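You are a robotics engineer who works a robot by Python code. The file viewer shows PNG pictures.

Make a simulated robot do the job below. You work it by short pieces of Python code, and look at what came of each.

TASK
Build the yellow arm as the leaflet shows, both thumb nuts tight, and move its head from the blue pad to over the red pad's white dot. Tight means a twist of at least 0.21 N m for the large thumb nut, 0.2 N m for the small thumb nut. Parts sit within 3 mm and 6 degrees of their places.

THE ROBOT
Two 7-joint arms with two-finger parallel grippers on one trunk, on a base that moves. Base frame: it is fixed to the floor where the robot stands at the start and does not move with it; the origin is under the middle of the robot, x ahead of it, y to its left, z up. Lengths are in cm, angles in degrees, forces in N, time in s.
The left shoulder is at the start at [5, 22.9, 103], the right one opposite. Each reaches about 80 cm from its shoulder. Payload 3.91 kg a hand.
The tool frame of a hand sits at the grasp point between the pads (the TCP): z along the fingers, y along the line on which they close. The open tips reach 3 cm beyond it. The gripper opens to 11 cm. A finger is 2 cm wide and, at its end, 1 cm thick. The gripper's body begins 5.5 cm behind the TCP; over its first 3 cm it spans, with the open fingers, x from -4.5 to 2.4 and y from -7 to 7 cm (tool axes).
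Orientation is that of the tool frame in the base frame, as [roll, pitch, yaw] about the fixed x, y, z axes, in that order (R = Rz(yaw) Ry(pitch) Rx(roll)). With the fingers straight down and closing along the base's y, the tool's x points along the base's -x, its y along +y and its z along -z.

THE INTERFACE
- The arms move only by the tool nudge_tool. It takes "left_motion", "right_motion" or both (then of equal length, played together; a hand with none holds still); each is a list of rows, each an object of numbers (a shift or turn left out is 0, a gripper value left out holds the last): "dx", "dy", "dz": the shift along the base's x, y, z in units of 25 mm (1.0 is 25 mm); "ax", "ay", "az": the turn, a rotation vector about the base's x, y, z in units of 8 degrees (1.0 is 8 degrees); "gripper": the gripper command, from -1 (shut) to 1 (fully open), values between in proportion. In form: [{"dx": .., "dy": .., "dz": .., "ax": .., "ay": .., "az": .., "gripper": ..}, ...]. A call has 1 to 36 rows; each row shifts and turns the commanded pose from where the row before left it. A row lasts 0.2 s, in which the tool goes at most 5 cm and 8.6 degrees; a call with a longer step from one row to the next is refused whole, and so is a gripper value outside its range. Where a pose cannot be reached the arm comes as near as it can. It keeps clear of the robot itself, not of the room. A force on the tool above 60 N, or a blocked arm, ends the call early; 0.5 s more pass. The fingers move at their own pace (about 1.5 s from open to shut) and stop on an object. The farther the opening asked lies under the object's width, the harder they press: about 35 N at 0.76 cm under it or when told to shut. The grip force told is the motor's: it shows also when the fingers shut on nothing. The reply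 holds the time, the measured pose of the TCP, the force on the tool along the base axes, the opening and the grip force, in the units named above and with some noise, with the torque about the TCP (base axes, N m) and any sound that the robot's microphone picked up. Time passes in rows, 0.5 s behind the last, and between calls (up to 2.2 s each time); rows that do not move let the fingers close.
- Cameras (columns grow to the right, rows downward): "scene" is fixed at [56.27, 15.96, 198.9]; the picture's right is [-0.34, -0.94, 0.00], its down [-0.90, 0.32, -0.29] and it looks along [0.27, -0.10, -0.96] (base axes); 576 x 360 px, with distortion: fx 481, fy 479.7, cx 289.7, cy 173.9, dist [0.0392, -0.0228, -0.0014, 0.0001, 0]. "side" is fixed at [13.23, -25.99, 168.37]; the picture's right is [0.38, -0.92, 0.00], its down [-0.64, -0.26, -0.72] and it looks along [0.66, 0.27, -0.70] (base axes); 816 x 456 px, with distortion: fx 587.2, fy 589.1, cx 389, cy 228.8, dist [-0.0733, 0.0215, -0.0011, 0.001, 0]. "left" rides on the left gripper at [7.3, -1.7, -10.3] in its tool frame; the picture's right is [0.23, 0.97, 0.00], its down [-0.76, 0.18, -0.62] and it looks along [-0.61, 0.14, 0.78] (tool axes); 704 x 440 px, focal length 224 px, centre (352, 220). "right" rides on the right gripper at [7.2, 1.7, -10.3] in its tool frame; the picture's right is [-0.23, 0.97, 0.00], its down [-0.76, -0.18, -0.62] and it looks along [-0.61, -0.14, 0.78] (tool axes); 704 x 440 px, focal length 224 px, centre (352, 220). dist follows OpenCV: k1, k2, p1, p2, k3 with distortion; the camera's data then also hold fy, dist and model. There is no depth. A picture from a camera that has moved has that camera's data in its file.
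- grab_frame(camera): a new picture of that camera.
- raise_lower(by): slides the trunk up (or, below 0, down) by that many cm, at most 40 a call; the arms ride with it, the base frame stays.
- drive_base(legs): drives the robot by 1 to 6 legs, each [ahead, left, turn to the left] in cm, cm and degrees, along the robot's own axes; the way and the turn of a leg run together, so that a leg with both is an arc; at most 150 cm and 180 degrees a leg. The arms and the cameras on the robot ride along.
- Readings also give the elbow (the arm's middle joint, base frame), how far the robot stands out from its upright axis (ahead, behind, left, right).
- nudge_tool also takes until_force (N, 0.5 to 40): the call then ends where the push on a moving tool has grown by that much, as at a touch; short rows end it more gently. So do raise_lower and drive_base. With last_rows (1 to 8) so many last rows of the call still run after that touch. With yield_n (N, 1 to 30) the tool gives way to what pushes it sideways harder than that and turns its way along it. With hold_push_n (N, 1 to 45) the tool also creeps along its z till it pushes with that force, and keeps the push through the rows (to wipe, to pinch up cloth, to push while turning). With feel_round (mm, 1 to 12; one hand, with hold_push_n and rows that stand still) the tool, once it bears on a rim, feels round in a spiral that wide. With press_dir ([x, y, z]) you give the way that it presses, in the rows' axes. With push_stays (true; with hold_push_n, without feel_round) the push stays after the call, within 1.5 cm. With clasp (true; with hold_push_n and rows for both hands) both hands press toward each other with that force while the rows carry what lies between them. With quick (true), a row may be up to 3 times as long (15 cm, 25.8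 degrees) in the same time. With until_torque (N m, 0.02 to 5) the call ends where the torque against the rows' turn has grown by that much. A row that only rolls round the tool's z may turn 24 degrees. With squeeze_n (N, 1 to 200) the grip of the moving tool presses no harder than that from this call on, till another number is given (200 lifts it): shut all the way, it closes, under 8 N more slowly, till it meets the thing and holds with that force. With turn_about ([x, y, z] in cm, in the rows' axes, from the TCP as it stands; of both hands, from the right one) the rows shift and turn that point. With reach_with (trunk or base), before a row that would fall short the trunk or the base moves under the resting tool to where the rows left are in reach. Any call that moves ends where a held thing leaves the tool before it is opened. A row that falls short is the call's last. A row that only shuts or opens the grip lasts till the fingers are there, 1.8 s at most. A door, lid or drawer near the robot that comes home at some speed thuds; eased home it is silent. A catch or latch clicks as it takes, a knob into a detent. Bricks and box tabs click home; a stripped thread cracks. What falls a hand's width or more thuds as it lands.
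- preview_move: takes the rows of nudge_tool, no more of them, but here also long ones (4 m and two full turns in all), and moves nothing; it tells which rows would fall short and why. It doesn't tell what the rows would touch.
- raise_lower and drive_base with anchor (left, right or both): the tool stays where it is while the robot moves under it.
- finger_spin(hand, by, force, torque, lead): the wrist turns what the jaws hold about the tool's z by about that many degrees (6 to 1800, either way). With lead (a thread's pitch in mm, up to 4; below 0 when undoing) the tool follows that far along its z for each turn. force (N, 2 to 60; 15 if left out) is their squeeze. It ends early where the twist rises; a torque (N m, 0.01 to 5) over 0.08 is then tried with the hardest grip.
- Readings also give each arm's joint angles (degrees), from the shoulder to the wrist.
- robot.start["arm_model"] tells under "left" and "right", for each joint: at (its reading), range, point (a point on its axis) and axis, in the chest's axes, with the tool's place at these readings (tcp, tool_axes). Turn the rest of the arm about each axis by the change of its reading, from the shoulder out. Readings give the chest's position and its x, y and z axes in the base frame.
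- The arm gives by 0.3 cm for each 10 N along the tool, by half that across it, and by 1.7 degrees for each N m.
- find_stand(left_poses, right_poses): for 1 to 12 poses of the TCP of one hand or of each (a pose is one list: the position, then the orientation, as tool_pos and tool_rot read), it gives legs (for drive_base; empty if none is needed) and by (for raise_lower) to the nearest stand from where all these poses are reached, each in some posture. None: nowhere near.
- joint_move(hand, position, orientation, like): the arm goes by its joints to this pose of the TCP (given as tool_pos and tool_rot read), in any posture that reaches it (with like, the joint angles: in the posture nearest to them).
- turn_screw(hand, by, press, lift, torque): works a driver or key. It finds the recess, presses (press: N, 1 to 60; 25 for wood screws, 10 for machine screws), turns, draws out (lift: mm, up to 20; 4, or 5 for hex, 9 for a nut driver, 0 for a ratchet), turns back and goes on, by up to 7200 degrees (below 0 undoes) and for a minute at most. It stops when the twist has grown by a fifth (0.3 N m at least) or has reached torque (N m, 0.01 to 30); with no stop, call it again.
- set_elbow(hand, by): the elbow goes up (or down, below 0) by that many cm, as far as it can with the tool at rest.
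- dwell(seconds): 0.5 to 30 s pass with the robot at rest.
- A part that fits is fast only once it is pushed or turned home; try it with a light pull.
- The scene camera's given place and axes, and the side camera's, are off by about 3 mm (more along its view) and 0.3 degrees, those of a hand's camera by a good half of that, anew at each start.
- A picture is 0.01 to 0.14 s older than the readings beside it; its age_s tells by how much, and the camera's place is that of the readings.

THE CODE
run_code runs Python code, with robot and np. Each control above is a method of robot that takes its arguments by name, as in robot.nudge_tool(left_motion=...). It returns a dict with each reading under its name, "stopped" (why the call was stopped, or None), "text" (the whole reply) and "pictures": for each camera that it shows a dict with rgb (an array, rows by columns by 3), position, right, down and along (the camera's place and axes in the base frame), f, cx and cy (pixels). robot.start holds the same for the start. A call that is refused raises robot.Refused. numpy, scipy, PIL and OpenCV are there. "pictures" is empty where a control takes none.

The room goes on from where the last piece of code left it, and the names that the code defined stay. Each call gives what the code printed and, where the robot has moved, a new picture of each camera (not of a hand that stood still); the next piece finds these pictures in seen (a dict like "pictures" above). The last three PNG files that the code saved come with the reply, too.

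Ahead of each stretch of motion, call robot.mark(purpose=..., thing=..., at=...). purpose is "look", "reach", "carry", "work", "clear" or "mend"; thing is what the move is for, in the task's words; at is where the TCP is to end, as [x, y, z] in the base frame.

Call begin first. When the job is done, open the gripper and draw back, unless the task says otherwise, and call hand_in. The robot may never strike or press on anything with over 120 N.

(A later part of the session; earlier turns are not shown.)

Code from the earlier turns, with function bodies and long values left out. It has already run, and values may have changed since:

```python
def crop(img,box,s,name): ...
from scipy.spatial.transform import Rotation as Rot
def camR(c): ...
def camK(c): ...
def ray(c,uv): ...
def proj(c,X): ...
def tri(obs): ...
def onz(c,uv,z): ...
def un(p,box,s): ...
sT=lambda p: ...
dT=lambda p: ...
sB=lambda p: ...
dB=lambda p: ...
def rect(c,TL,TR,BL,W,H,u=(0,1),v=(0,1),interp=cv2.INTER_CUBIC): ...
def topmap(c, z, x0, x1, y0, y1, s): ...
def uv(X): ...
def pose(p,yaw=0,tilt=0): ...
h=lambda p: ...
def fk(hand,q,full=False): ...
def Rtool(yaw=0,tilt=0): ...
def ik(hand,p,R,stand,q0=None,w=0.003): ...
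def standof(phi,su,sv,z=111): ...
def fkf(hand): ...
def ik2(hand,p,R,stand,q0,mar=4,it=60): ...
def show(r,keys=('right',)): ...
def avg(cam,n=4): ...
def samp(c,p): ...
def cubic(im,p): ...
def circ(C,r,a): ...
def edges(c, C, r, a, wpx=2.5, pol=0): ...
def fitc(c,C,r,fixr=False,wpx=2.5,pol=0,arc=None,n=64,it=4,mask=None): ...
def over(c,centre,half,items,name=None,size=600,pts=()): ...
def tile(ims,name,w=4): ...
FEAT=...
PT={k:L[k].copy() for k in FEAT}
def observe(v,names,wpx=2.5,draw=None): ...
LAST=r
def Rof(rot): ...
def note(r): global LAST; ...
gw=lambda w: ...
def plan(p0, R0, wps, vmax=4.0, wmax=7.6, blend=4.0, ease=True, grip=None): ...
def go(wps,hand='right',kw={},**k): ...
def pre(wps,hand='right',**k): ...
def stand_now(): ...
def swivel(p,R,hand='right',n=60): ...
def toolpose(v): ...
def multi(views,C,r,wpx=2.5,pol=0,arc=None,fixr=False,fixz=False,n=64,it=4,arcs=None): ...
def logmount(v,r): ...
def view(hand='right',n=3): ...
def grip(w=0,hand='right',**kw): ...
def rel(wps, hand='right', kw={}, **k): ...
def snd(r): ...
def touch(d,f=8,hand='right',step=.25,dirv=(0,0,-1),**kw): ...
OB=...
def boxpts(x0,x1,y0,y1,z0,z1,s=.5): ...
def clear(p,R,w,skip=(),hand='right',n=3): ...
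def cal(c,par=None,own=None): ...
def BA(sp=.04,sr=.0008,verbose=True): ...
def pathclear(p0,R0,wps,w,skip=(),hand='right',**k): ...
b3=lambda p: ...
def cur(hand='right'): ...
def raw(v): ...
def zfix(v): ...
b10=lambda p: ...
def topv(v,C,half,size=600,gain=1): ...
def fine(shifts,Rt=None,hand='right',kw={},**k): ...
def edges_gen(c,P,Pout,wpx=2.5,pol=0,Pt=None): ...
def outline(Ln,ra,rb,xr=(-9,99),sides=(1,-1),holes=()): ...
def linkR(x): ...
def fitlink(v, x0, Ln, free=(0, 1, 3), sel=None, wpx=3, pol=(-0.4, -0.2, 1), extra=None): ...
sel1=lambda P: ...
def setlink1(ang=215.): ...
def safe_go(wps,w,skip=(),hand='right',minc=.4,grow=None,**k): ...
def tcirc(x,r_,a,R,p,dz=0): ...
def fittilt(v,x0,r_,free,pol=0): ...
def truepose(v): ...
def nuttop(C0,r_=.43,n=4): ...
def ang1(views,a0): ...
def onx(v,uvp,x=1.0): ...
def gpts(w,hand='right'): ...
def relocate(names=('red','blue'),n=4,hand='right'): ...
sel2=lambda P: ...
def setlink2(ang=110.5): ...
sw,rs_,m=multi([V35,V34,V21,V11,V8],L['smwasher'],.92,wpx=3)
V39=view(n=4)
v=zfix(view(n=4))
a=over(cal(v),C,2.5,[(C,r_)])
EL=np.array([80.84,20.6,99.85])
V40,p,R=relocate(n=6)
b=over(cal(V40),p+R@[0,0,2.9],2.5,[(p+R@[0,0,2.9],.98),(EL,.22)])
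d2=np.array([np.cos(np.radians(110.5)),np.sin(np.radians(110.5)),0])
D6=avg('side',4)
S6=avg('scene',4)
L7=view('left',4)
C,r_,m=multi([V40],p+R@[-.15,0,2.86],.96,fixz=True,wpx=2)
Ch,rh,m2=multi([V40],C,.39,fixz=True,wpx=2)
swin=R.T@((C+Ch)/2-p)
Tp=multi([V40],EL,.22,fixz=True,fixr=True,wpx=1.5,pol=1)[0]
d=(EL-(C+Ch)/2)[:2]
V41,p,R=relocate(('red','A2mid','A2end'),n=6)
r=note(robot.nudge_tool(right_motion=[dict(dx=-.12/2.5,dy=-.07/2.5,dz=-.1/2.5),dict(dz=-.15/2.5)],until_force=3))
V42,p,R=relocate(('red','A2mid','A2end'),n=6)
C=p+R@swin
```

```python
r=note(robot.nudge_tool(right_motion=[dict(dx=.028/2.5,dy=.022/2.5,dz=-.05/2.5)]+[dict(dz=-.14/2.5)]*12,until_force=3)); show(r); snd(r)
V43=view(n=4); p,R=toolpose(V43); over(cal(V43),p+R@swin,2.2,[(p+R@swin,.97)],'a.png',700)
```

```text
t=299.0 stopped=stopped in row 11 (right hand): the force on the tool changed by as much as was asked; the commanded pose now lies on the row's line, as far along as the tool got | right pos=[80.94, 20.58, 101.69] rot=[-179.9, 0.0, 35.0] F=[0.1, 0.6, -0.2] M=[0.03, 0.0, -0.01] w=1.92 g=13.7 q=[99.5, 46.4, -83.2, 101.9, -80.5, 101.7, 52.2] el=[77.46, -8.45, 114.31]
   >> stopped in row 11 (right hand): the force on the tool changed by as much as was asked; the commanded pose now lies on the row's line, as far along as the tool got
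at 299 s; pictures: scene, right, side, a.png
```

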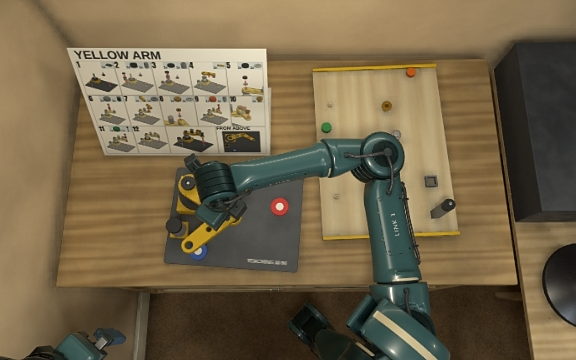

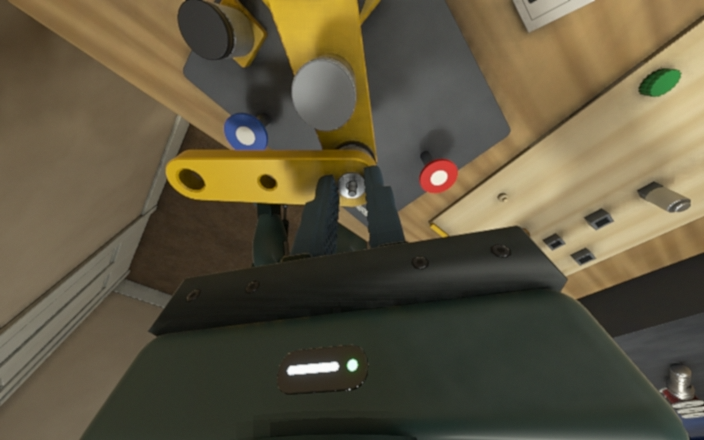

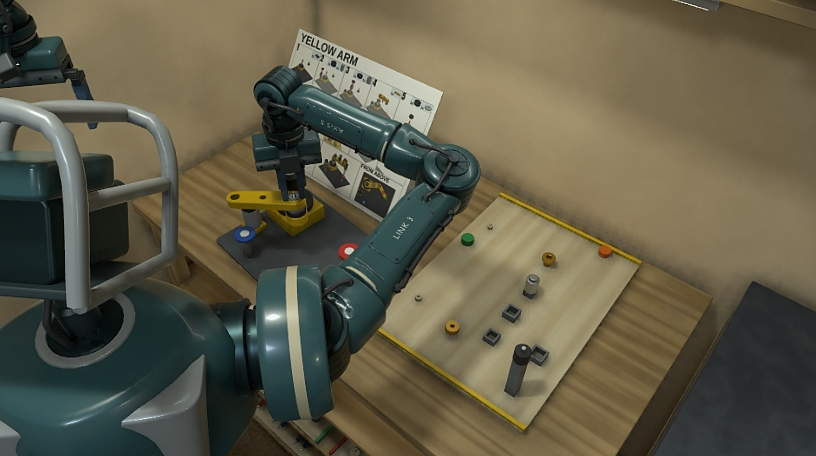

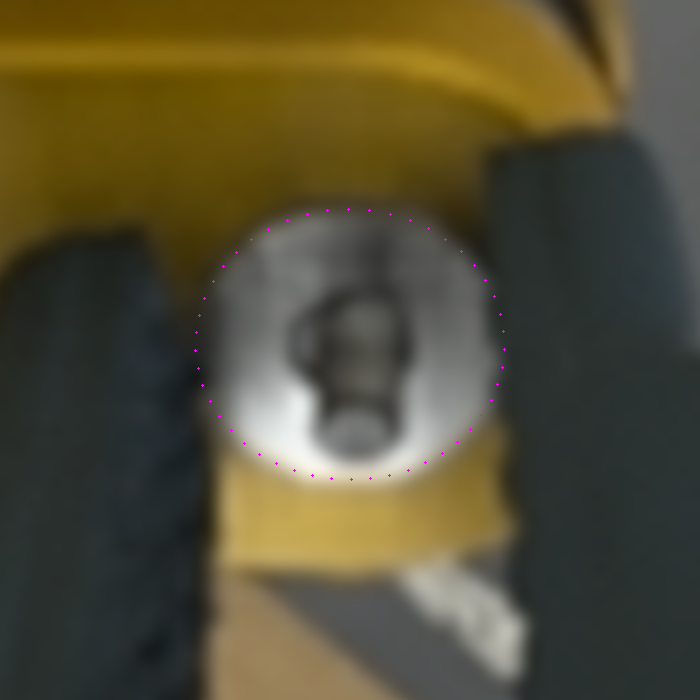

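```python
import inspect
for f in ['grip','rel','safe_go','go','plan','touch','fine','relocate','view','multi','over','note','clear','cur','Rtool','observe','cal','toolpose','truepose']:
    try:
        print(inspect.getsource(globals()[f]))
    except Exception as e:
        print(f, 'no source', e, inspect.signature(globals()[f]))
print(cur('right'))
print(OB)
print(PT)
```

```text
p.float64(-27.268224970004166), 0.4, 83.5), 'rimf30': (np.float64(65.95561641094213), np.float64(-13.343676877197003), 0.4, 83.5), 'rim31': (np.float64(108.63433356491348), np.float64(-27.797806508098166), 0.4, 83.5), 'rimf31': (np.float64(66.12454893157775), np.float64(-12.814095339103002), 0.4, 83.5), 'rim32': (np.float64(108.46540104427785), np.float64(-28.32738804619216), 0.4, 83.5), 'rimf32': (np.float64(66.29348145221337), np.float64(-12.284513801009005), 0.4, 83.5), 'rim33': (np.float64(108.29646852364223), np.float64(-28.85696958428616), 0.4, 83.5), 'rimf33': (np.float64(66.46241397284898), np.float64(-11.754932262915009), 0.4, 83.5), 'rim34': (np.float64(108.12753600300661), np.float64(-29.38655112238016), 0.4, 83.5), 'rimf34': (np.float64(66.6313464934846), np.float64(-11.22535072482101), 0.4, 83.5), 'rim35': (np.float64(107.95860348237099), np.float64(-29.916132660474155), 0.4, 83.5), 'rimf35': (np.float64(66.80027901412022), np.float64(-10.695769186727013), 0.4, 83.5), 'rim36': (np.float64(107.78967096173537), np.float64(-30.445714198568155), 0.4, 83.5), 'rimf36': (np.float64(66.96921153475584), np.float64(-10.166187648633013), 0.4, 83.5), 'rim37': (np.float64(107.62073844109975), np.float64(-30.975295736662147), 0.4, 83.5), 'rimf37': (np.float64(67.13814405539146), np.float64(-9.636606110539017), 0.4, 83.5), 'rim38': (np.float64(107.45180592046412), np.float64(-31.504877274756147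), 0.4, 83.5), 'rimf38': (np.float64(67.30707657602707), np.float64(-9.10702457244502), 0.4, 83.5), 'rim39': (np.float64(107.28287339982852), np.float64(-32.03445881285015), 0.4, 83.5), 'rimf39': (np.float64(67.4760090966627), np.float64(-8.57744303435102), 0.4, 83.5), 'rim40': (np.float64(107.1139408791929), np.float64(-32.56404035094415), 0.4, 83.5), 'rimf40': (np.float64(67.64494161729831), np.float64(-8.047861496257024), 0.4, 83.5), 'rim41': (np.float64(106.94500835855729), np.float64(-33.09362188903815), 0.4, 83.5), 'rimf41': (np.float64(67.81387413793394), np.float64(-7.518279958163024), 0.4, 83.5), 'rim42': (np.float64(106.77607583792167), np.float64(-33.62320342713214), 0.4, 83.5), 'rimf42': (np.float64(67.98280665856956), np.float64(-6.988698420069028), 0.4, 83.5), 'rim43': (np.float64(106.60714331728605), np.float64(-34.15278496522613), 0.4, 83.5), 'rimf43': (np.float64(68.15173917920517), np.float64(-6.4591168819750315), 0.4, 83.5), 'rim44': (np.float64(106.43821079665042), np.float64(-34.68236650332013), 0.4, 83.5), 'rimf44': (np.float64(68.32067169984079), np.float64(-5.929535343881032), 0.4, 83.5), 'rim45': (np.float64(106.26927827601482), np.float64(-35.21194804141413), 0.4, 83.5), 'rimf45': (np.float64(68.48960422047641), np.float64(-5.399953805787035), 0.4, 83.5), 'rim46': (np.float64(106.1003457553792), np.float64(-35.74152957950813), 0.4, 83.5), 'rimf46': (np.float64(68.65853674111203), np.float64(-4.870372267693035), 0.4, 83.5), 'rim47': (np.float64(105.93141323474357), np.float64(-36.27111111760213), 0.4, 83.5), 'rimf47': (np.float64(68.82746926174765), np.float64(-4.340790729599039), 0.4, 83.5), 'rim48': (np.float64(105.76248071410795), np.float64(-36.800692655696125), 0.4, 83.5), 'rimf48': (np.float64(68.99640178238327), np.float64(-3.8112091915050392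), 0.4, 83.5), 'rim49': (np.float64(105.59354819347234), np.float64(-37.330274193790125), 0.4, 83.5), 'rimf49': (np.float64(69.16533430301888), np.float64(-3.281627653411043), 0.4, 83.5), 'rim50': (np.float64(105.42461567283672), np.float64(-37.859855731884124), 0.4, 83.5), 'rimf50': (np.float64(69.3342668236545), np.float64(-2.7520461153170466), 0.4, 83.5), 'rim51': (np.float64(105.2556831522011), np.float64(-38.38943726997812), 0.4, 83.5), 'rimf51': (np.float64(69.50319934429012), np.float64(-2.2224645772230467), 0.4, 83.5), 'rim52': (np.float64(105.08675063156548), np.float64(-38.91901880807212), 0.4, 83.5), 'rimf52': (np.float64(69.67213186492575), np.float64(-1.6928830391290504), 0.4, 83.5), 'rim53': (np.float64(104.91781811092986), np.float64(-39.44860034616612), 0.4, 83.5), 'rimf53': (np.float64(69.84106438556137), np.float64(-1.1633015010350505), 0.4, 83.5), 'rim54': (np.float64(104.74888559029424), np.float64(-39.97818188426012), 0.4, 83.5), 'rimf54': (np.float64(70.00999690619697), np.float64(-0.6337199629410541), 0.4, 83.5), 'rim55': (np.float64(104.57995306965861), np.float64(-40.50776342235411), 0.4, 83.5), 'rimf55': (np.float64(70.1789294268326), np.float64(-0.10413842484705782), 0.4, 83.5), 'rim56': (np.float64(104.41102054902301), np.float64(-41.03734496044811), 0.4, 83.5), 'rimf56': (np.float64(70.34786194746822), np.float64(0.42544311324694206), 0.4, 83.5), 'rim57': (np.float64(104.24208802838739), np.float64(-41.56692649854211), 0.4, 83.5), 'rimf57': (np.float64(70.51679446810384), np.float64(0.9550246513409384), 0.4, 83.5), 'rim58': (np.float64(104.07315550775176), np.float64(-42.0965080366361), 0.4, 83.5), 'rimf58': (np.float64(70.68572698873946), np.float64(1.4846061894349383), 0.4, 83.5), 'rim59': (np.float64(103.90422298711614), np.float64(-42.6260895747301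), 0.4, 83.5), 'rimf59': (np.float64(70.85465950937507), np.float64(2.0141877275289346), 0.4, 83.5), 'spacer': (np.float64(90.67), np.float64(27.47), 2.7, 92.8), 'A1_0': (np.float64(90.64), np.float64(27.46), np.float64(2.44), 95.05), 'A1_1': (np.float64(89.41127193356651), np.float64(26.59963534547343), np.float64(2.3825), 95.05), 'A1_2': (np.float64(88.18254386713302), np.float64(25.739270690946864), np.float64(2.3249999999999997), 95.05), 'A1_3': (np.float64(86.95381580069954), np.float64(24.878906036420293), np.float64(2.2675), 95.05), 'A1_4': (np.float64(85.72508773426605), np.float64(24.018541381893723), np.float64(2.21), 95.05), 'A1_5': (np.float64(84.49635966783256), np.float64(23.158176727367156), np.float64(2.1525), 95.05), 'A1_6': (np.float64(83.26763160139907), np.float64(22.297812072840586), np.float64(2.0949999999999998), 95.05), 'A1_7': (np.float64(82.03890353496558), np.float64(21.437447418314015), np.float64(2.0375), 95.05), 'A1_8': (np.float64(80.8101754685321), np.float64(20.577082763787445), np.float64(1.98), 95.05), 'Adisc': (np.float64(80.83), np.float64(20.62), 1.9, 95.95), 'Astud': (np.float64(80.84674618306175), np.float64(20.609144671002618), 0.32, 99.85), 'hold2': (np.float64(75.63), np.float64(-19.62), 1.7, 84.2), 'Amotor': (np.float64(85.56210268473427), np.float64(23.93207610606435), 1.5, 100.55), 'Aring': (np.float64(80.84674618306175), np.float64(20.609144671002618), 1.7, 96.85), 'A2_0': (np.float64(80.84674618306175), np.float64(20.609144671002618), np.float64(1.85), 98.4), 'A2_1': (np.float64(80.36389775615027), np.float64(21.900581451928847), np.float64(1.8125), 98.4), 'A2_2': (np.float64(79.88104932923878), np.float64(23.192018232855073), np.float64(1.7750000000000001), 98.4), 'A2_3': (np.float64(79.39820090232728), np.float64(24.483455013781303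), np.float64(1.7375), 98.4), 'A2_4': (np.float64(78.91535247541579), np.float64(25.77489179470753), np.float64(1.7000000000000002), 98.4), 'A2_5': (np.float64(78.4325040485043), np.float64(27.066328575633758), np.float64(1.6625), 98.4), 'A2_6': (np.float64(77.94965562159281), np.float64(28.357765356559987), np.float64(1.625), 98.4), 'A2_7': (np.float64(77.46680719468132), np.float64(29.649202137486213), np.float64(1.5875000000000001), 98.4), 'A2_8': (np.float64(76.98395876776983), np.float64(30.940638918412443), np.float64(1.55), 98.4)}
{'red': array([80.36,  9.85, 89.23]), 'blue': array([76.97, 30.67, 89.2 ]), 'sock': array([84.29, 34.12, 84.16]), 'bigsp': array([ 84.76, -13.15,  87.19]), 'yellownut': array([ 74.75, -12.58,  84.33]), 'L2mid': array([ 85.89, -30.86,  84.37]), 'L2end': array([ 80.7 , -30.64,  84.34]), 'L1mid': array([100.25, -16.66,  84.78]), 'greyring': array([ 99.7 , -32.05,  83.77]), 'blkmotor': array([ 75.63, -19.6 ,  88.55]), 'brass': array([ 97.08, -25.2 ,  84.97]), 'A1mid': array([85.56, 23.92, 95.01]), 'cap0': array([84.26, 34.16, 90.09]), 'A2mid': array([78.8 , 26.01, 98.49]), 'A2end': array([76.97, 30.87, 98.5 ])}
at 299 s; pictures: none, as the robot has not moved
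```

```python
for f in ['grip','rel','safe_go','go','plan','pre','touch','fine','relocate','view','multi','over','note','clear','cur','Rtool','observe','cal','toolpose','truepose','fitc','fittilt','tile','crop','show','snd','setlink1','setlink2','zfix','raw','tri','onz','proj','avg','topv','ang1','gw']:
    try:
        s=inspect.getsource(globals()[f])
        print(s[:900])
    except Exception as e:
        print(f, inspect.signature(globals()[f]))
print(cur('right'))
print([k for k in OB if not k.startswith('rim')])
```

```text
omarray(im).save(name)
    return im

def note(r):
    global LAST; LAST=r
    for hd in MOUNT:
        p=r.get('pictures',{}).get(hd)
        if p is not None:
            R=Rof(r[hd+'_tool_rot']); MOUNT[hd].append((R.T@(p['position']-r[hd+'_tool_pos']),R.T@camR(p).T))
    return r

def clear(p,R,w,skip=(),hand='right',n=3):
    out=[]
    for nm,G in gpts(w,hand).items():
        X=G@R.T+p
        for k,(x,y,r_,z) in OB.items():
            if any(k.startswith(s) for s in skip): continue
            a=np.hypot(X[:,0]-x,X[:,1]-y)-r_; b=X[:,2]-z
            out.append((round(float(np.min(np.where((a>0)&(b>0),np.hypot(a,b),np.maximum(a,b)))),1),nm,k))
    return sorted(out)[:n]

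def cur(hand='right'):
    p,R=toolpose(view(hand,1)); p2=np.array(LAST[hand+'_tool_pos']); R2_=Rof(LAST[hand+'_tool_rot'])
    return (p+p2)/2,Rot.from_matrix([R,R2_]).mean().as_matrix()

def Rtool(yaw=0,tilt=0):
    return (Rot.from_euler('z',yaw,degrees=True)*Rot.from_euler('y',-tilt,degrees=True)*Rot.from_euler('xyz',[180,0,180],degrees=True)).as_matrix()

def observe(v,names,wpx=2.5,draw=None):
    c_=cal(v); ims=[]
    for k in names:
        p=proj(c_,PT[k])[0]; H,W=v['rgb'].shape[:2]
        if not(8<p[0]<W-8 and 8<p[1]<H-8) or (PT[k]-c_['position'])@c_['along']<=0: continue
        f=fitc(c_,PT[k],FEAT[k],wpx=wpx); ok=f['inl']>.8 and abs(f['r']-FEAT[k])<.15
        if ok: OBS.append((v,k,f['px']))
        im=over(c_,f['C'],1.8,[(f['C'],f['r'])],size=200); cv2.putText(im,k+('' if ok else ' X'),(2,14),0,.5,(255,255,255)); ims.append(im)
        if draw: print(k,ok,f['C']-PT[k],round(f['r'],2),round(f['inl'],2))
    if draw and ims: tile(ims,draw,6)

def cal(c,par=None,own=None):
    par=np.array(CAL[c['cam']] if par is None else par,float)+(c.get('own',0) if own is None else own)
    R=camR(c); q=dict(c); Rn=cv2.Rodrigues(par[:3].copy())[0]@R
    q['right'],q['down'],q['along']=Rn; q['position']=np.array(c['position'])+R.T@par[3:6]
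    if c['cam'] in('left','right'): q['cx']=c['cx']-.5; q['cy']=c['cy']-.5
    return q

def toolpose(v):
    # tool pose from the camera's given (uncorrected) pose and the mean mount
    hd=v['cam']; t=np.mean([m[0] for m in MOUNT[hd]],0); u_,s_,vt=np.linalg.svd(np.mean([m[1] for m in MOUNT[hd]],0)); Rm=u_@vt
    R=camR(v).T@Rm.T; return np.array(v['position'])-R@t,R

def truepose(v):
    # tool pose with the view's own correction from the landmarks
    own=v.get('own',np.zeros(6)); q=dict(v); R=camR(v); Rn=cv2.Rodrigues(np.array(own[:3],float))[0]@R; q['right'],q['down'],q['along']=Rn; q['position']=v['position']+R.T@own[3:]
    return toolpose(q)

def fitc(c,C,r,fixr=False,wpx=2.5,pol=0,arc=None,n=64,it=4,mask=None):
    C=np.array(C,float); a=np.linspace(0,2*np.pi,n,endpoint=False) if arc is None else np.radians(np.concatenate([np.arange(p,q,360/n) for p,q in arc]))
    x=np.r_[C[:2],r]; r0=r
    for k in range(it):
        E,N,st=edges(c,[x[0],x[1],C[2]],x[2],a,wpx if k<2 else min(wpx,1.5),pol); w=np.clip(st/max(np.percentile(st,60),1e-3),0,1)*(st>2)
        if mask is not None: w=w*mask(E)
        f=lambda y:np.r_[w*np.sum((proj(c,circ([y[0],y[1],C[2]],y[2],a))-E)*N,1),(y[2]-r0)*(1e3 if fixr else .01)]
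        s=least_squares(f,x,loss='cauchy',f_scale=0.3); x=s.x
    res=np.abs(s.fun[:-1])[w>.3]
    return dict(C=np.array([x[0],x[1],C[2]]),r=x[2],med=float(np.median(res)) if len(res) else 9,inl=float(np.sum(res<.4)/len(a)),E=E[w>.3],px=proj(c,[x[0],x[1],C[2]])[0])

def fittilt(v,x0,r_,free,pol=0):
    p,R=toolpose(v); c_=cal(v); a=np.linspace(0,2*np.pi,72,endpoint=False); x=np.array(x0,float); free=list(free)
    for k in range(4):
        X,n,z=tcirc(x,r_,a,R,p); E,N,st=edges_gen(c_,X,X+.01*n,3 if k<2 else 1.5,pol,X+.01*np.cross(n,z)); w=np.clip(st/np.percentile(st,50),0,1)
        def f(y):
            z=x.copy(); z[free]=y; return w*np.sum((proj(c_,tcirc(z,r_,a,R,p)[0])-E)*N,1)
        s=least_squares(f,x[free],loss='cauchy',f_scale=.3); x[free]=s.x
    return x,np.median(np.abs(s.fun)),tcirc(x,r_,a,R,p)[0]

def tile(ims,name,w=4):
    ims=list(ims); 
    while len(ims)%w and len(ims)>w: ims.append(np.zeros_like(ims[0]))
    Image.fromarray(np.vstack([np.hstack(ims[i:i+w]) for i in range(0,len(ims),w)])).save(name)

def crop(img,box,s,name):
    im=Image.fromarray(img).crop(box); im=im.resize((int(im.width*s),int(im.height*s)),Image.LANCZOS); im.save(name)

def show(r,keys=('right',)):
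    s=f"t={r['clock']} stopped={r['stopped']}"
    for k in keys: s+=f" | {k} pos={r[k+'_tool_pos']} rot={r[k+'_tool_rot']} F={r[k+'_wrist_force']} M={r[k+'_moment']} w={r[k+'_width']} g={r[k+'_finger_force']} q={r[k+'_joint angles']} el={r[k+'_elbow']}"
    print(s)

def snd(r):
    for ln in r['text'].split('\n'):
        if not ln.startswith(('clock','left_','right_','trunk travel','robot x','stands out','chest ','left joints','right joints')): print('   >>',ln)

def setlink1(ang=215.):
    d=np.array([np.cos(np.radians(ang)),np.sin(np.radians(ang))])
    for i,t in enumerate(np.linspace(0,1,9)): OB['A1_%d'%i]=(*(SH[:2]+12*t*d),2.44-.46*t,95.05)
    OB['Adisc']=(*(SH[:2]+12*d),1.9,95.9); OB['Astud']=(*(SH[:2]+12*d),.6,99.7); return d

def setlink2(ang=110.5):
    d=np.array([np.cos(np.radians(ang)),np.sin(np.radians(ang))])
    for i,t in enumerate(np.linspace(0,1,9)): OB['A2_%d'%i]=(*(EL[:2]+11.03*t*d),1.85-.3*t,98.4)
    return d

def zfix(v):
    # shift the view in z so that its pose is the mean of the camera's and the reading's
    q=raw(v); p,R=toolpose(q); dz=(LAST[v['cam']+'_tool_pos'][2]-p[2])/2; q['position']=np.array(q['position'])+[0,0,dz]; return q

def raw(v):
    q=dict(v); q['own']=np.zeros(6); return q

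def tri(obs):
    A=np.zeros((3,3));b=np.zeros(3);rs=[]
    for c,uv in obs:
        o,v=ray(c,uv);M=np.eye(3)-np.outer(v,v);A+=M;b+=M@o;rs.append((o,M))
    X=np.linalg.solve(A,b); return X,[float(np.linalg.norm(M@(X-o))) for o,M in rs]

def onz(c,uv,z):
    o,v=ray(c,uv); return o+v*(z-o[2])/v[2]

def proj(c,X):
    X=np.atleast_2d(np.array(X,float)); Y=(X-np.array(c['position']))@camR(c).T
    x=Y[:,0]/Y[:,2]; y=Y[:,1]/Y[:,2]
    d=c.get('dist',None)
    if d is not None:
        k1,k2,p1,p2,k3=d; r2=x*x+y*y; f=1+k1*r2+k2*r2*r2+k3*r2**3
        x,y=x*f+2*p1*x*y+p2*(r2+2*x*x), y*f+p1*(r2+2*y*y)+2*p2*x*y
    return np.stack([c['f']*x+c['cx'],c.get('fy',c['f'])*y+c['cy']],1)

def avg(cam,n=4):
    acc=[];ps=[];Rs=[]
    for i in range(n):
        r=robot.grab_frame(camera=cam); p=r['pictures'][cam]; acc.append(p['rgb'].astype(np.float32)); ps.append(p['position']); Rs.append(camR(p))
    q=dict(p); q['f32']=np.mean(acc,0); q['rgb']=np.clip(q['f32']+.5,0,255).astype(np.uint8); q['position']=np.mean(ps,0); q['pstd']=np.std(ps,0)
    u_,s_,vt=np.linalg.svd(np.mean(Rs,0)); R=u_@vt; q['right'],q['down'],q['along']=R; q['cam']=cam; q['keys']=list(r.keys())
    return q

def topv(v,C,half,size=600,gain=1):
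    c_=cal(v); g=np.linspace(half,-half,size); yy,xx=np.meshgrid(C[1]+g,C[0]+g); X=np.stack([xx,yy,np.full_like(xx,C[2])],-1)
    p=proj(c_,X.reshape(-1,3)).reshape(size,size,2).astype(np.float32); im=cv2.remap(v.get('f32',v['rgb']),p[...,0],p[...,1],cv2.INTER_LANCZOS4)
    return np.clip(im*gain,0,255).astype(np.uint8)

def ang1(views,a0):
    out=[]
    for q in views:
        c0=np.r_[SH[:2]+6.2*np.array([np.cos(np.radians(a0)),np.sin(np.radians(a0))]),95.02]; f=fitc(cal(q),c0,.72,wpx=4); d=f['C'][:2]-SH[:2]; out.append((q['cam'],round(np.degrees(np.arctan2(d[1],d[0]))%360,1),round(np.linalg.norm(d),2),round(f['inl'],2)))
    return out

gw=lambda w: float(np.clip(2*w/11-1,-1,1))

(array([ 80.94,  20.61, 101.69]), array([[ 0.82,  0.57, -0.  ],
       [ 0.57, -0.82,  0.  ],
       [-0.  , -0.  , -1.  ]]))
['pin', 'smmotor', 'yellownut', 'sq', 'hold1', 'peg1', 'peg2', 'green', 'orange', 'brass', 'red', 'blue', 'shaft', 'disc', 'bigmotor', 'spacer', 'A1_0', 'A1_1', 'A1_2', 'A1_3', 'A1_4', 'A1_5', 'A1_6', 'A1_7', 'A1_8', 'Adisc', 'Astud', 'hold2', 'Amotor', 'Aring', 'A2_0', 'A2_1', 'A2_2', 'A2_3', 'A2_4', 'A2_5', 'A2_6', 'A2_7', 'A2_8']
at 299 s; pictures: none, as the robot has not moved
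```

```python
v=view('right',3); vl=view('left',3); sd=avg('side',3)
crop(v['rgb'],(230,130,480,330),3,'a.png')
ims=[over(cal(q),[EL[0],EL[1],98.6],4,[],size=400) for q in (v,vl,sd)]
tile(ims,'b.png',3)
show(LAST)
print(OB['yellownut'],OB['smmotor'],OB['pin'])
```

```text
t=299.0 stopped=stopped in row 11 (right hand): the force on the tool changed by as much as was asked; the commanded pose now lies on the row's line, as far along as the tool got | right pos=[80.94, 20.58, 101.69] rot=[-179.9, 0.0, 35.0] F=[0.1, 0.6, -0.2] M=[0.03, 0.0, -0.01] w=1.92 g=13.7 q=[99.5, 46.4, -83.2, 101.9, -80.5, 101.7, 52.2] el=[77.46, -8.45, 114.31]
(np.float64(74.78871035201809), np.float64(-12.697379213997575), 1.3, 84.1) (np.float64(88.31063032802145), np.float64(-23.60283116752328), 1.2, 87.5) (np.float64(67.07070836334), np.float64(-25.619250986334052), 1.5, 95)
at 299 s; pictures: a.png, b.png
```

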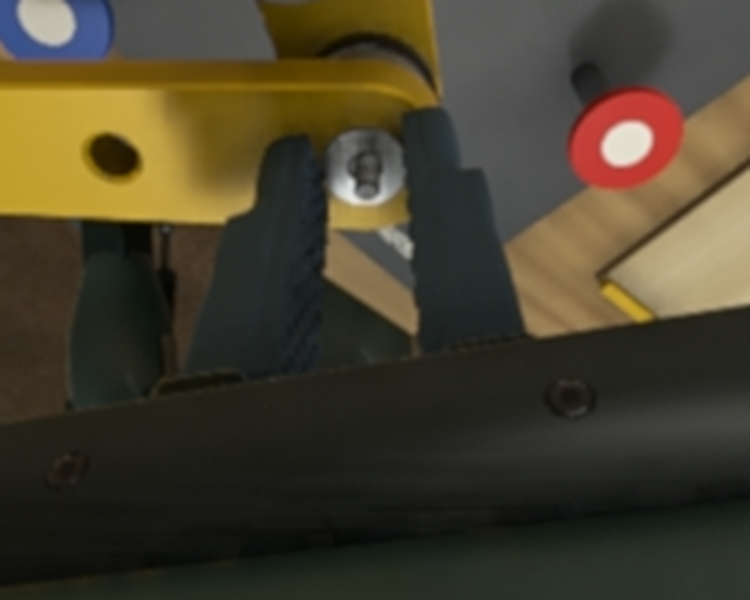

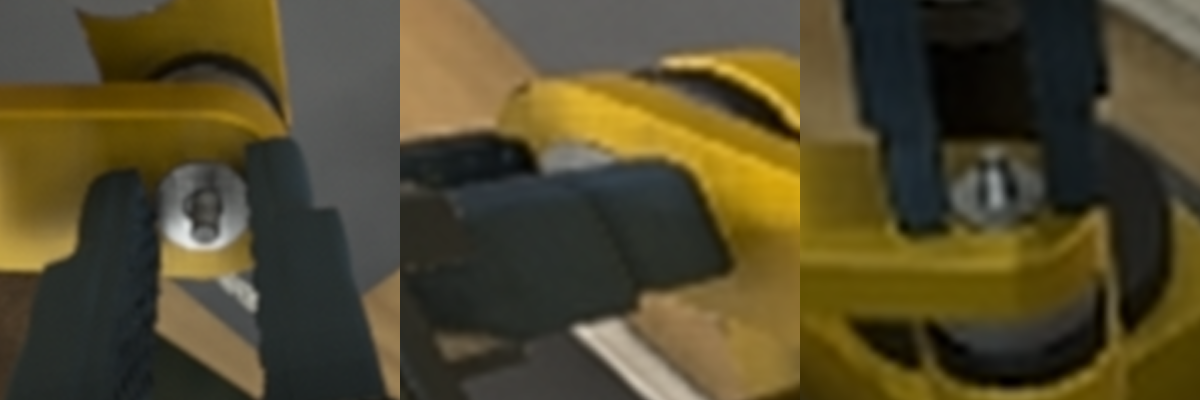

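```python
robot.mark(purpose='clear',thing='small washer',at=[80.9,20.6,105])
r=grip(3.9,squeeze_n=200); snd(r)
v=view('right',2); crop(v['rgb'],(230,130,480,330),3,'a.png')
YN=np.array([74.76,-12.6,84.3])
robot.mark(purpose='reach',thing='small thumb nut',at=[74.76,-12.6,86.2])
p,R=cur()
wps=[(p+[0,0,3.5],R),(np.array([76.5,-3,101]),None),(np.r_[YN[:2],95.0],Rtool(-15)),(np.r_[YN[:2],90.5],None)]
r=safe_go(wps,4.4,skip=(),minc=.1,grow=(4,4.6))
```

```text
t=299.8 stopped=None | right pos=[80.94, 20.58, 101.69] rot=[-179.9, 0.0, 35.0] F=[0.1, -0.1, -0.6] M=[-0.04, 0.02, 0.01] w=3.94 g=0.1 q=[99.5, 46.4, -83.2, 101.9, -80.5, 101.7, 52.2] el=[77.46, -8.45, 114.31]
[(1.4, 'finger', 'A2_0', 0), (2.0, 'finger', 'Astud', 1)] every row is in reach
t=304.5 stopped=None | right pos=[74.66, -12.5, 90.38] rot=[179.8, 0.0, 165.2] F=[-0.5, 1.0, 0.1] M=[-0.02, -0.02, 0.04] w=4.63 g=0.0 q=[94.2, 115.6, -94.1, 130.1, -91.4, 90.8, -120.2] el=[52.04, -32.35, 109.06]
at 304 s; pictures: scene, right, side, a.png
```

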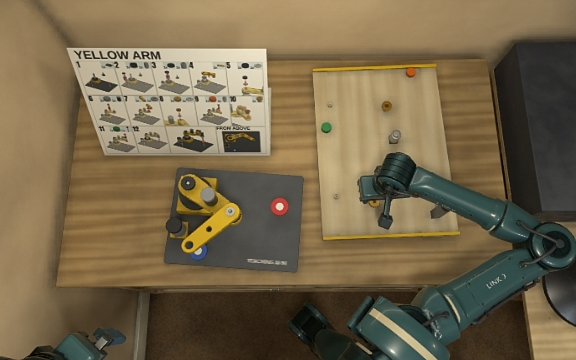

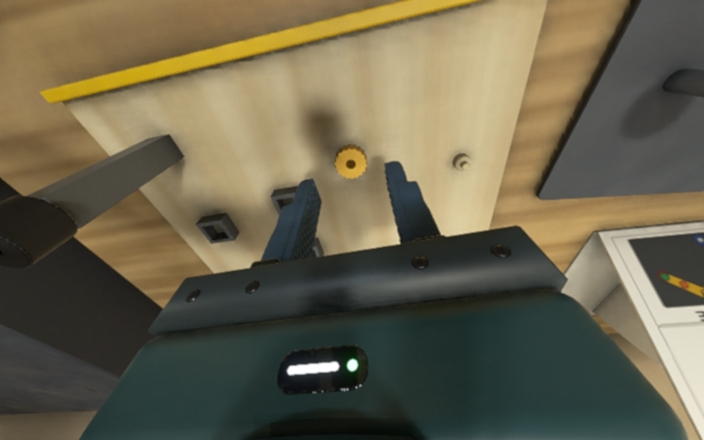

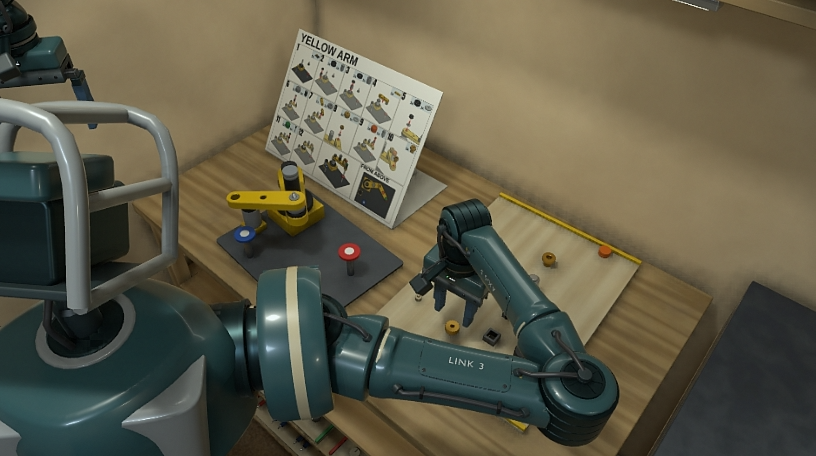

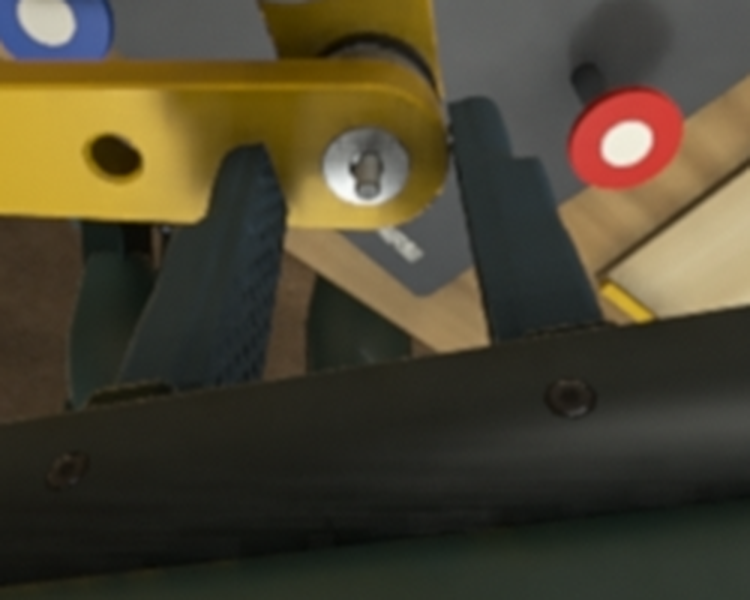

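```python
vn=zfix(view('right',4)); p,R=toolpose(vn); print(p,LAST['right_tool_pos'])
sd=avg('side',4)
for z in (84.1,84.3,84.5):
    f=fitc(cal(vn),[74.76,-12.6,z],.36,wpx=3); g=fitc(cal(vn),[74.76,-12.6,z],1.25,wpx=3); print(z,f['C'],f['r'],f['inl'],g['C'],g['r'],g['inl'])
f=fitc(cal(vn),[74.76,-12.6,84.3],.36,wpx=3)
tile([over(cal(vn),f['C'],2.5,[],size=500),over(cal(vn),f['C'],2.5,[(f['C'],f['r']),(f['C'],1.3)],size=500),over(cal(sd),f['C']-[0,0,.5],2.5,[],size=500),over(cal(sd),f['C']-[0,0,.5],2.5,[(f['C'],1.3),(np.r_[f['C'][:2],82.86],1.3),(np.r_[f['C'][:2],82.86],.7)],size=500)],'a.png',2)
```

```text
[ 74.79 -12.52  90.46] [74.66, -12.5, 90.38]
84.1 [ 74.92 -12.58  84.1 ] 0.38085016343338796 1.0 [ 74.92 -12.58  84.1 ] 1.2434514205155238 0.828125
84.3 [ 74.84 -12.54  84.3 ] 0.37634497335374983 1.0 [ 74.84 -12.54  84.3 ] 1.2287429891490802 0.828125
84.5 [ 74.76 -12.5   84.5 ] 0.3718400857070261 1.0 [ 74.76 -12.5   84.5 ] 1.2140346672763371 0.828125
at 304 s; pictures: a.png
```

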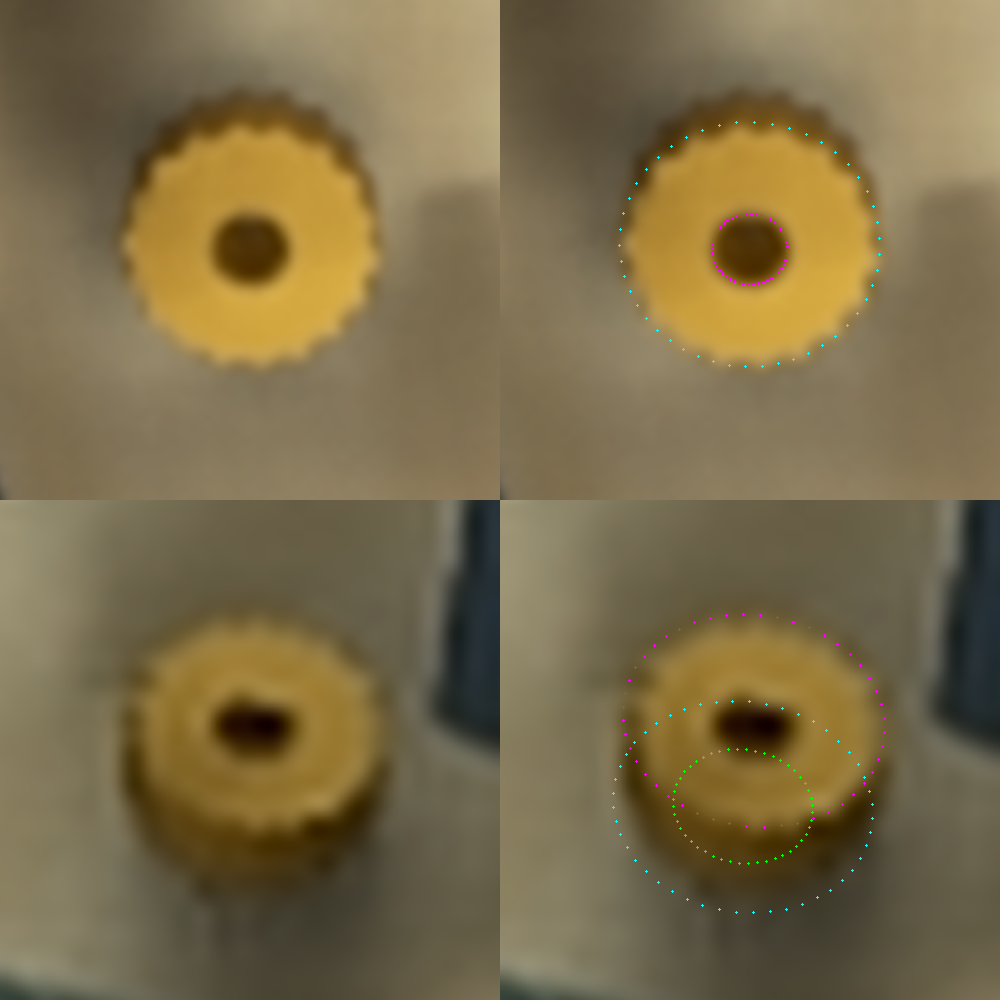

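```python
r=rel([[0.05,-0.02,-2.5],[0.05,-0.02,-4.2]],vmax=2.5)
vn2=zfix(view('right',4)); p,R=toolpose(vn2); print(p)
C,r_,med=multi([vn,vn2],[74.84,-12.54,84.3],.375); print(C,r_,med)
f=fitc(cal(vn2),[74.84,-12.54,84.3],.375,wpx=3); print(f['C'],f['r'],f['inl'],'tool',R.T@(f['C']-p))
over(cal(vn2),f['C'],3.5,[(f['C'],f['r']),(f['C'],1.25)],'a.png',size=600)
```

```text
t=305.6 stopped=None | right pos=[74.85, -12.43, 86.13] rot=[179.8, 0.0, 165.2] F=[0.6, 0.5, -0.3] M=[0.01, 0.03, -0.04] w=4.63 g=0.0 q=[91.3, 114.8, -100.8, 129.1, -96.4, 82.7, -120.0] el=[52.71, -32.28, 108.96]
[ 74.86 -12.55  86.14]
[ 74.87 -12.57  84.21] 0.379950641939458 0.13386987692291907
[ 74.8  -12.57  84.3 ] 0.3909050921785079 0.953125 tool [ 0.05 -0.04  1.84]
at 306 s; pictures: scene, right, side, a.png
```

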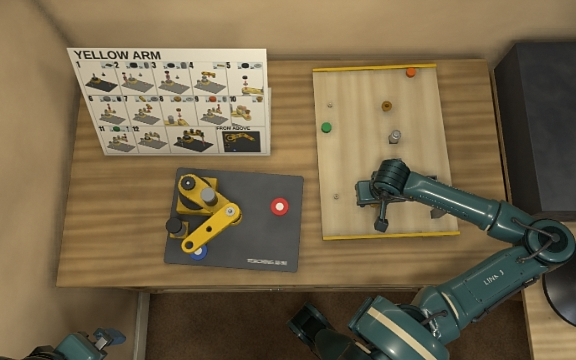

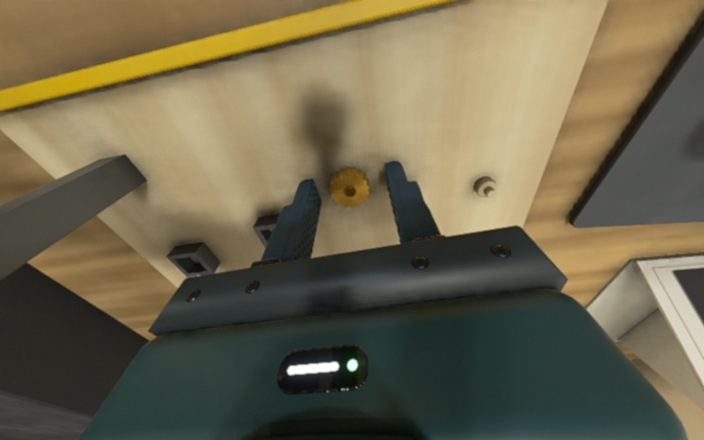

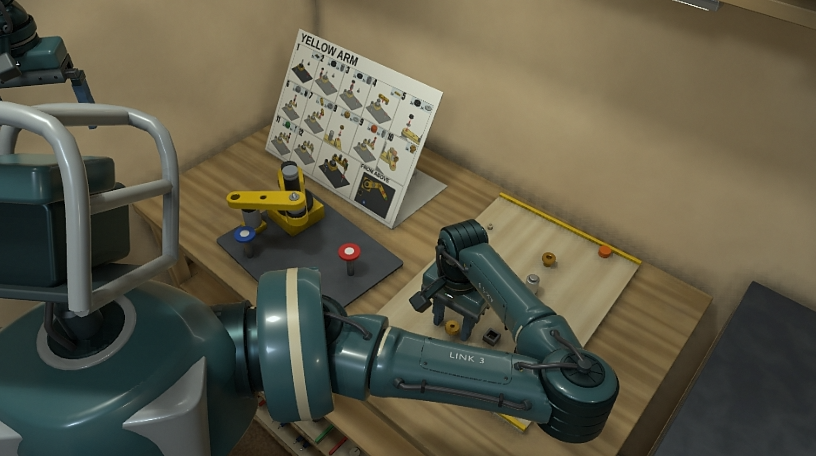

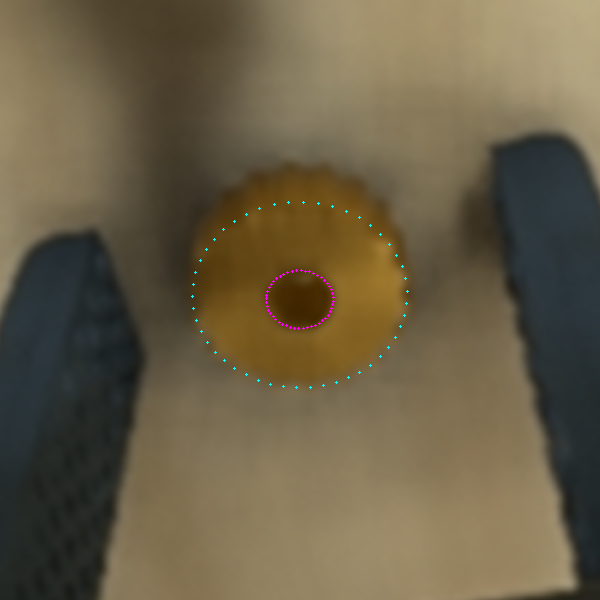

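```python
r=grip(0); snd(r)
vg=zfix(view('right',4)); p,R=toolpose(vg)
f=fitc(cal(vg),[74.84,-12.55,84.26],.38,wpx=3); NUT2=R.T@(f['C']-p); print(p,'tool',NUT2,f['r'],f['inl'])
assert 2.1<r['right_width']<2.7
OB.pop('yellownut')
robot.mark(purpose='carry',thing='small thumb nut',at=[80.84,20.6,102.2])
p,R=cur()
wps=[(p+[0,0,5],R),(np.array([77.5,2,104]),None),(np.r_[EL[:2],106.8],Rtool(20)),(np.r_[EL[:2],105.3],None)]
r=safe_go(wps,2.5,skip=(),minc=.2)
v=view('right',4); p,R=toolpose(v)
f=fitc(cal(v),p+R@NUT2,.38,wpx=3); print('tool',R.T@(f['C']-p),f['r'],f['inl'])
over(cal(v),[EL[0],EL[1],100.5],5,[(f['C'],f['r']),(np.r_[EL[:2],99.85],.3),(np.r_[EL[:2],98.65],1.0)],'a.png',size=700)
```

```text
t=306.4 stopped=None | right pos=[74.8, -12.46, 86.13] rot=[179.8, 0.0, 165.2] F=[0.5, -0.7, 0.3] M=[0.01, 0.01, -0.03] w=2.48 g=35.1 q=[91.3, 114.9, -100.9, 129.2, -96.4, 82.7, -120.0] el=[52.38, -32.27, 109.13]
[ 74.82 -12.57  86.14] tool [-0.01  0.02  1.88] 0.39958376627592995 0.984375
[(2.6, 'finger', 'Astud', 12), (3.0, 'finger', 'hold2', 0)] every row is in reach
t=309.4 stopped=None | right pos=[80.82, 20.45, 105.38] rot=[-179.9, 0.2, -160.1] F=[0.2, 0.1, -1.0] M=[0.01, 0.01, -0.01] w=2.47 g=35.2 q=[107.1, 45.4, -86.4, 99.2, -75.5, 103.4, -113.6] el=[76.87, -8.34, 116.84]
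tool [-0.02  0.01  1.88] 0.3782842240004776 0.96875
at 309 s; pictures: scene, right, side, a.png
```

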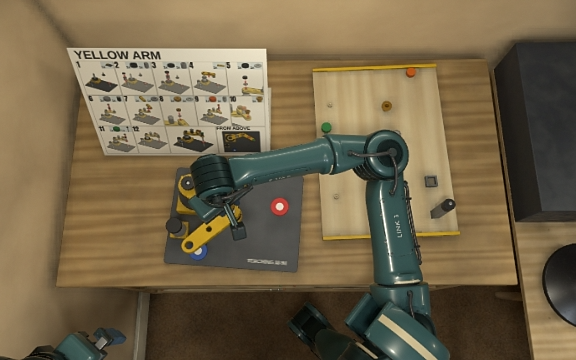

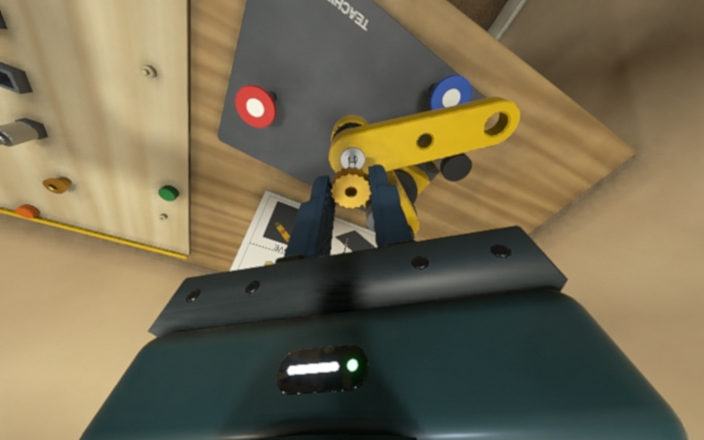

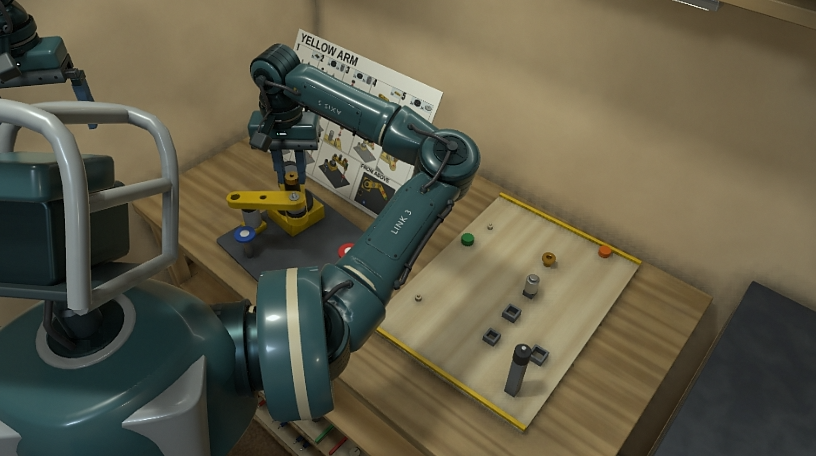

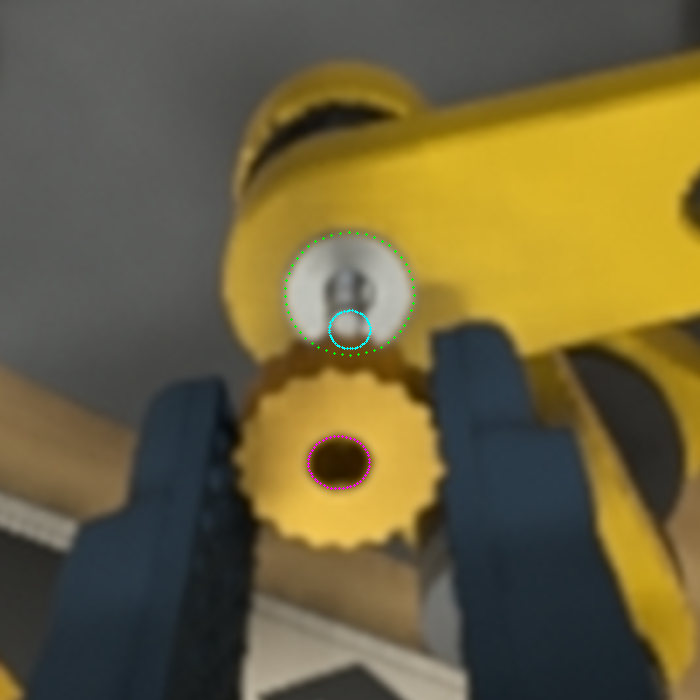

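```python
v,p,R=relocate(('red','blue','A2mid','A2end','cap0'),4); print('true',p,Rot.from_matrix(R).as_euler('xyz',degrees=True),'raw',toolpose(v)[0])
w_=fitc(cal(v),np.r_[EL[:2],98.65],1.0,wpx=2.5,arc=[(60,340)]); print('washer',w_['C'],w_['r'],w_['inl'])
pr,Rr=toolpose(v); f=fitc(cal(raw(v)),pr+Rr@NUT2,.38,wpx=3); nt=Rr.T@(f['C']-pr); print('nut tool',nt)
nb=p+R@(nt+[0,0,1.3]); print('nut bottom',nb,'EL',EL, 'need',EL[:2]-nb[:2])
over(cal(v),[EL[0],EL[1],99.3],2,[(w_['C'],w_['r']),(np.r_[EL[:2],99.85],.3),(np.r_[EL[:2],98.65],.3)],'a.png',size=600)
```

```text
landmarks ['red', 'blue', 'A2mid', 'A2end', 'cap0']
true [ 80.93  20.49 105.42] [-179.95    0.2  -160.17] raw [ 80.9   20.45 105.33]
washer [80.92 20.62 98.65] 0.9689859376783333 0.96
nut tool [-0.03  0.01  1.88]
nut bottom [ 80.96  20.51 102.24] EL [80.84 20.6  99.85] need [-0.12  0.09]
at 309 s; pictures: a.png
```

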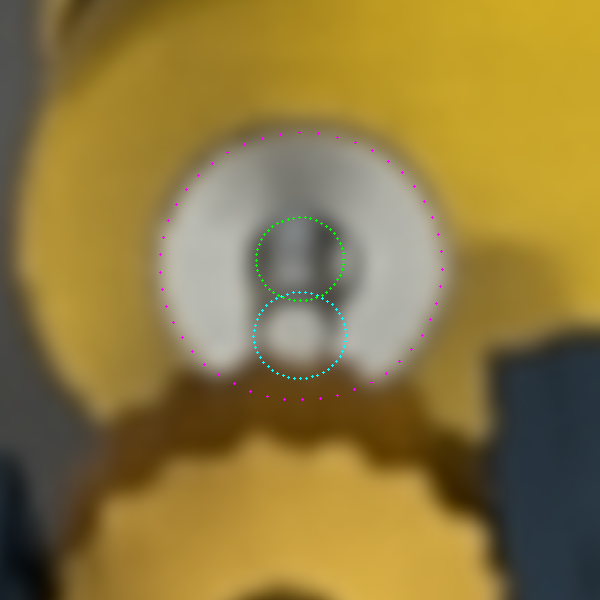

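```python
r=rel([[-0.10,0.08,-1.2],[-0.10,0.08,-2.0]],vmax=1.5)
v,p,R=relocate(('red','blue','A2mid','A2end','cap0'),4); print('true',p,Rot.from_matrix(R).as_euler('xyz',degrees=True),'raw',toolpose(v)[0])
nb=p+R@(nt+[0,0,1.3]); print('nut bottom',nb,'need',EL[:2]-nb[:2])
vl=view('left',3); sd=avg('side',3)
tile([over(cal(q),[EL[0],EL[1],100],3,[],size=400) for q in (v,vl,sd)],'a.png',3)
```

```text
t=310.3 stopped=None | right pos=[80.81, 20.7, 103.45] rot=[-179.9, 0.2, -160.2] F=[-0.2, 0.8, -0.2] M=[0.02, -0.02, 0.03] w=2.47 g=35.4 q=[105.0, 46.1, -87.2, 101.1, -77.2, 101.3, -112.9] el=[77.09, -8.58, 115.78]
landmarks ['red', 'blue', 'A2mid', 'A2end']
true [ 80.77  20.56 103.37] [-179.91    0.16 -160.16] raw [ 80.72  20.56 103.34]
nut bottom [ 80.8   20.58 100.19] need [0.04 0.02]
at 310 s; pictures: scene, right, side, a.png
```

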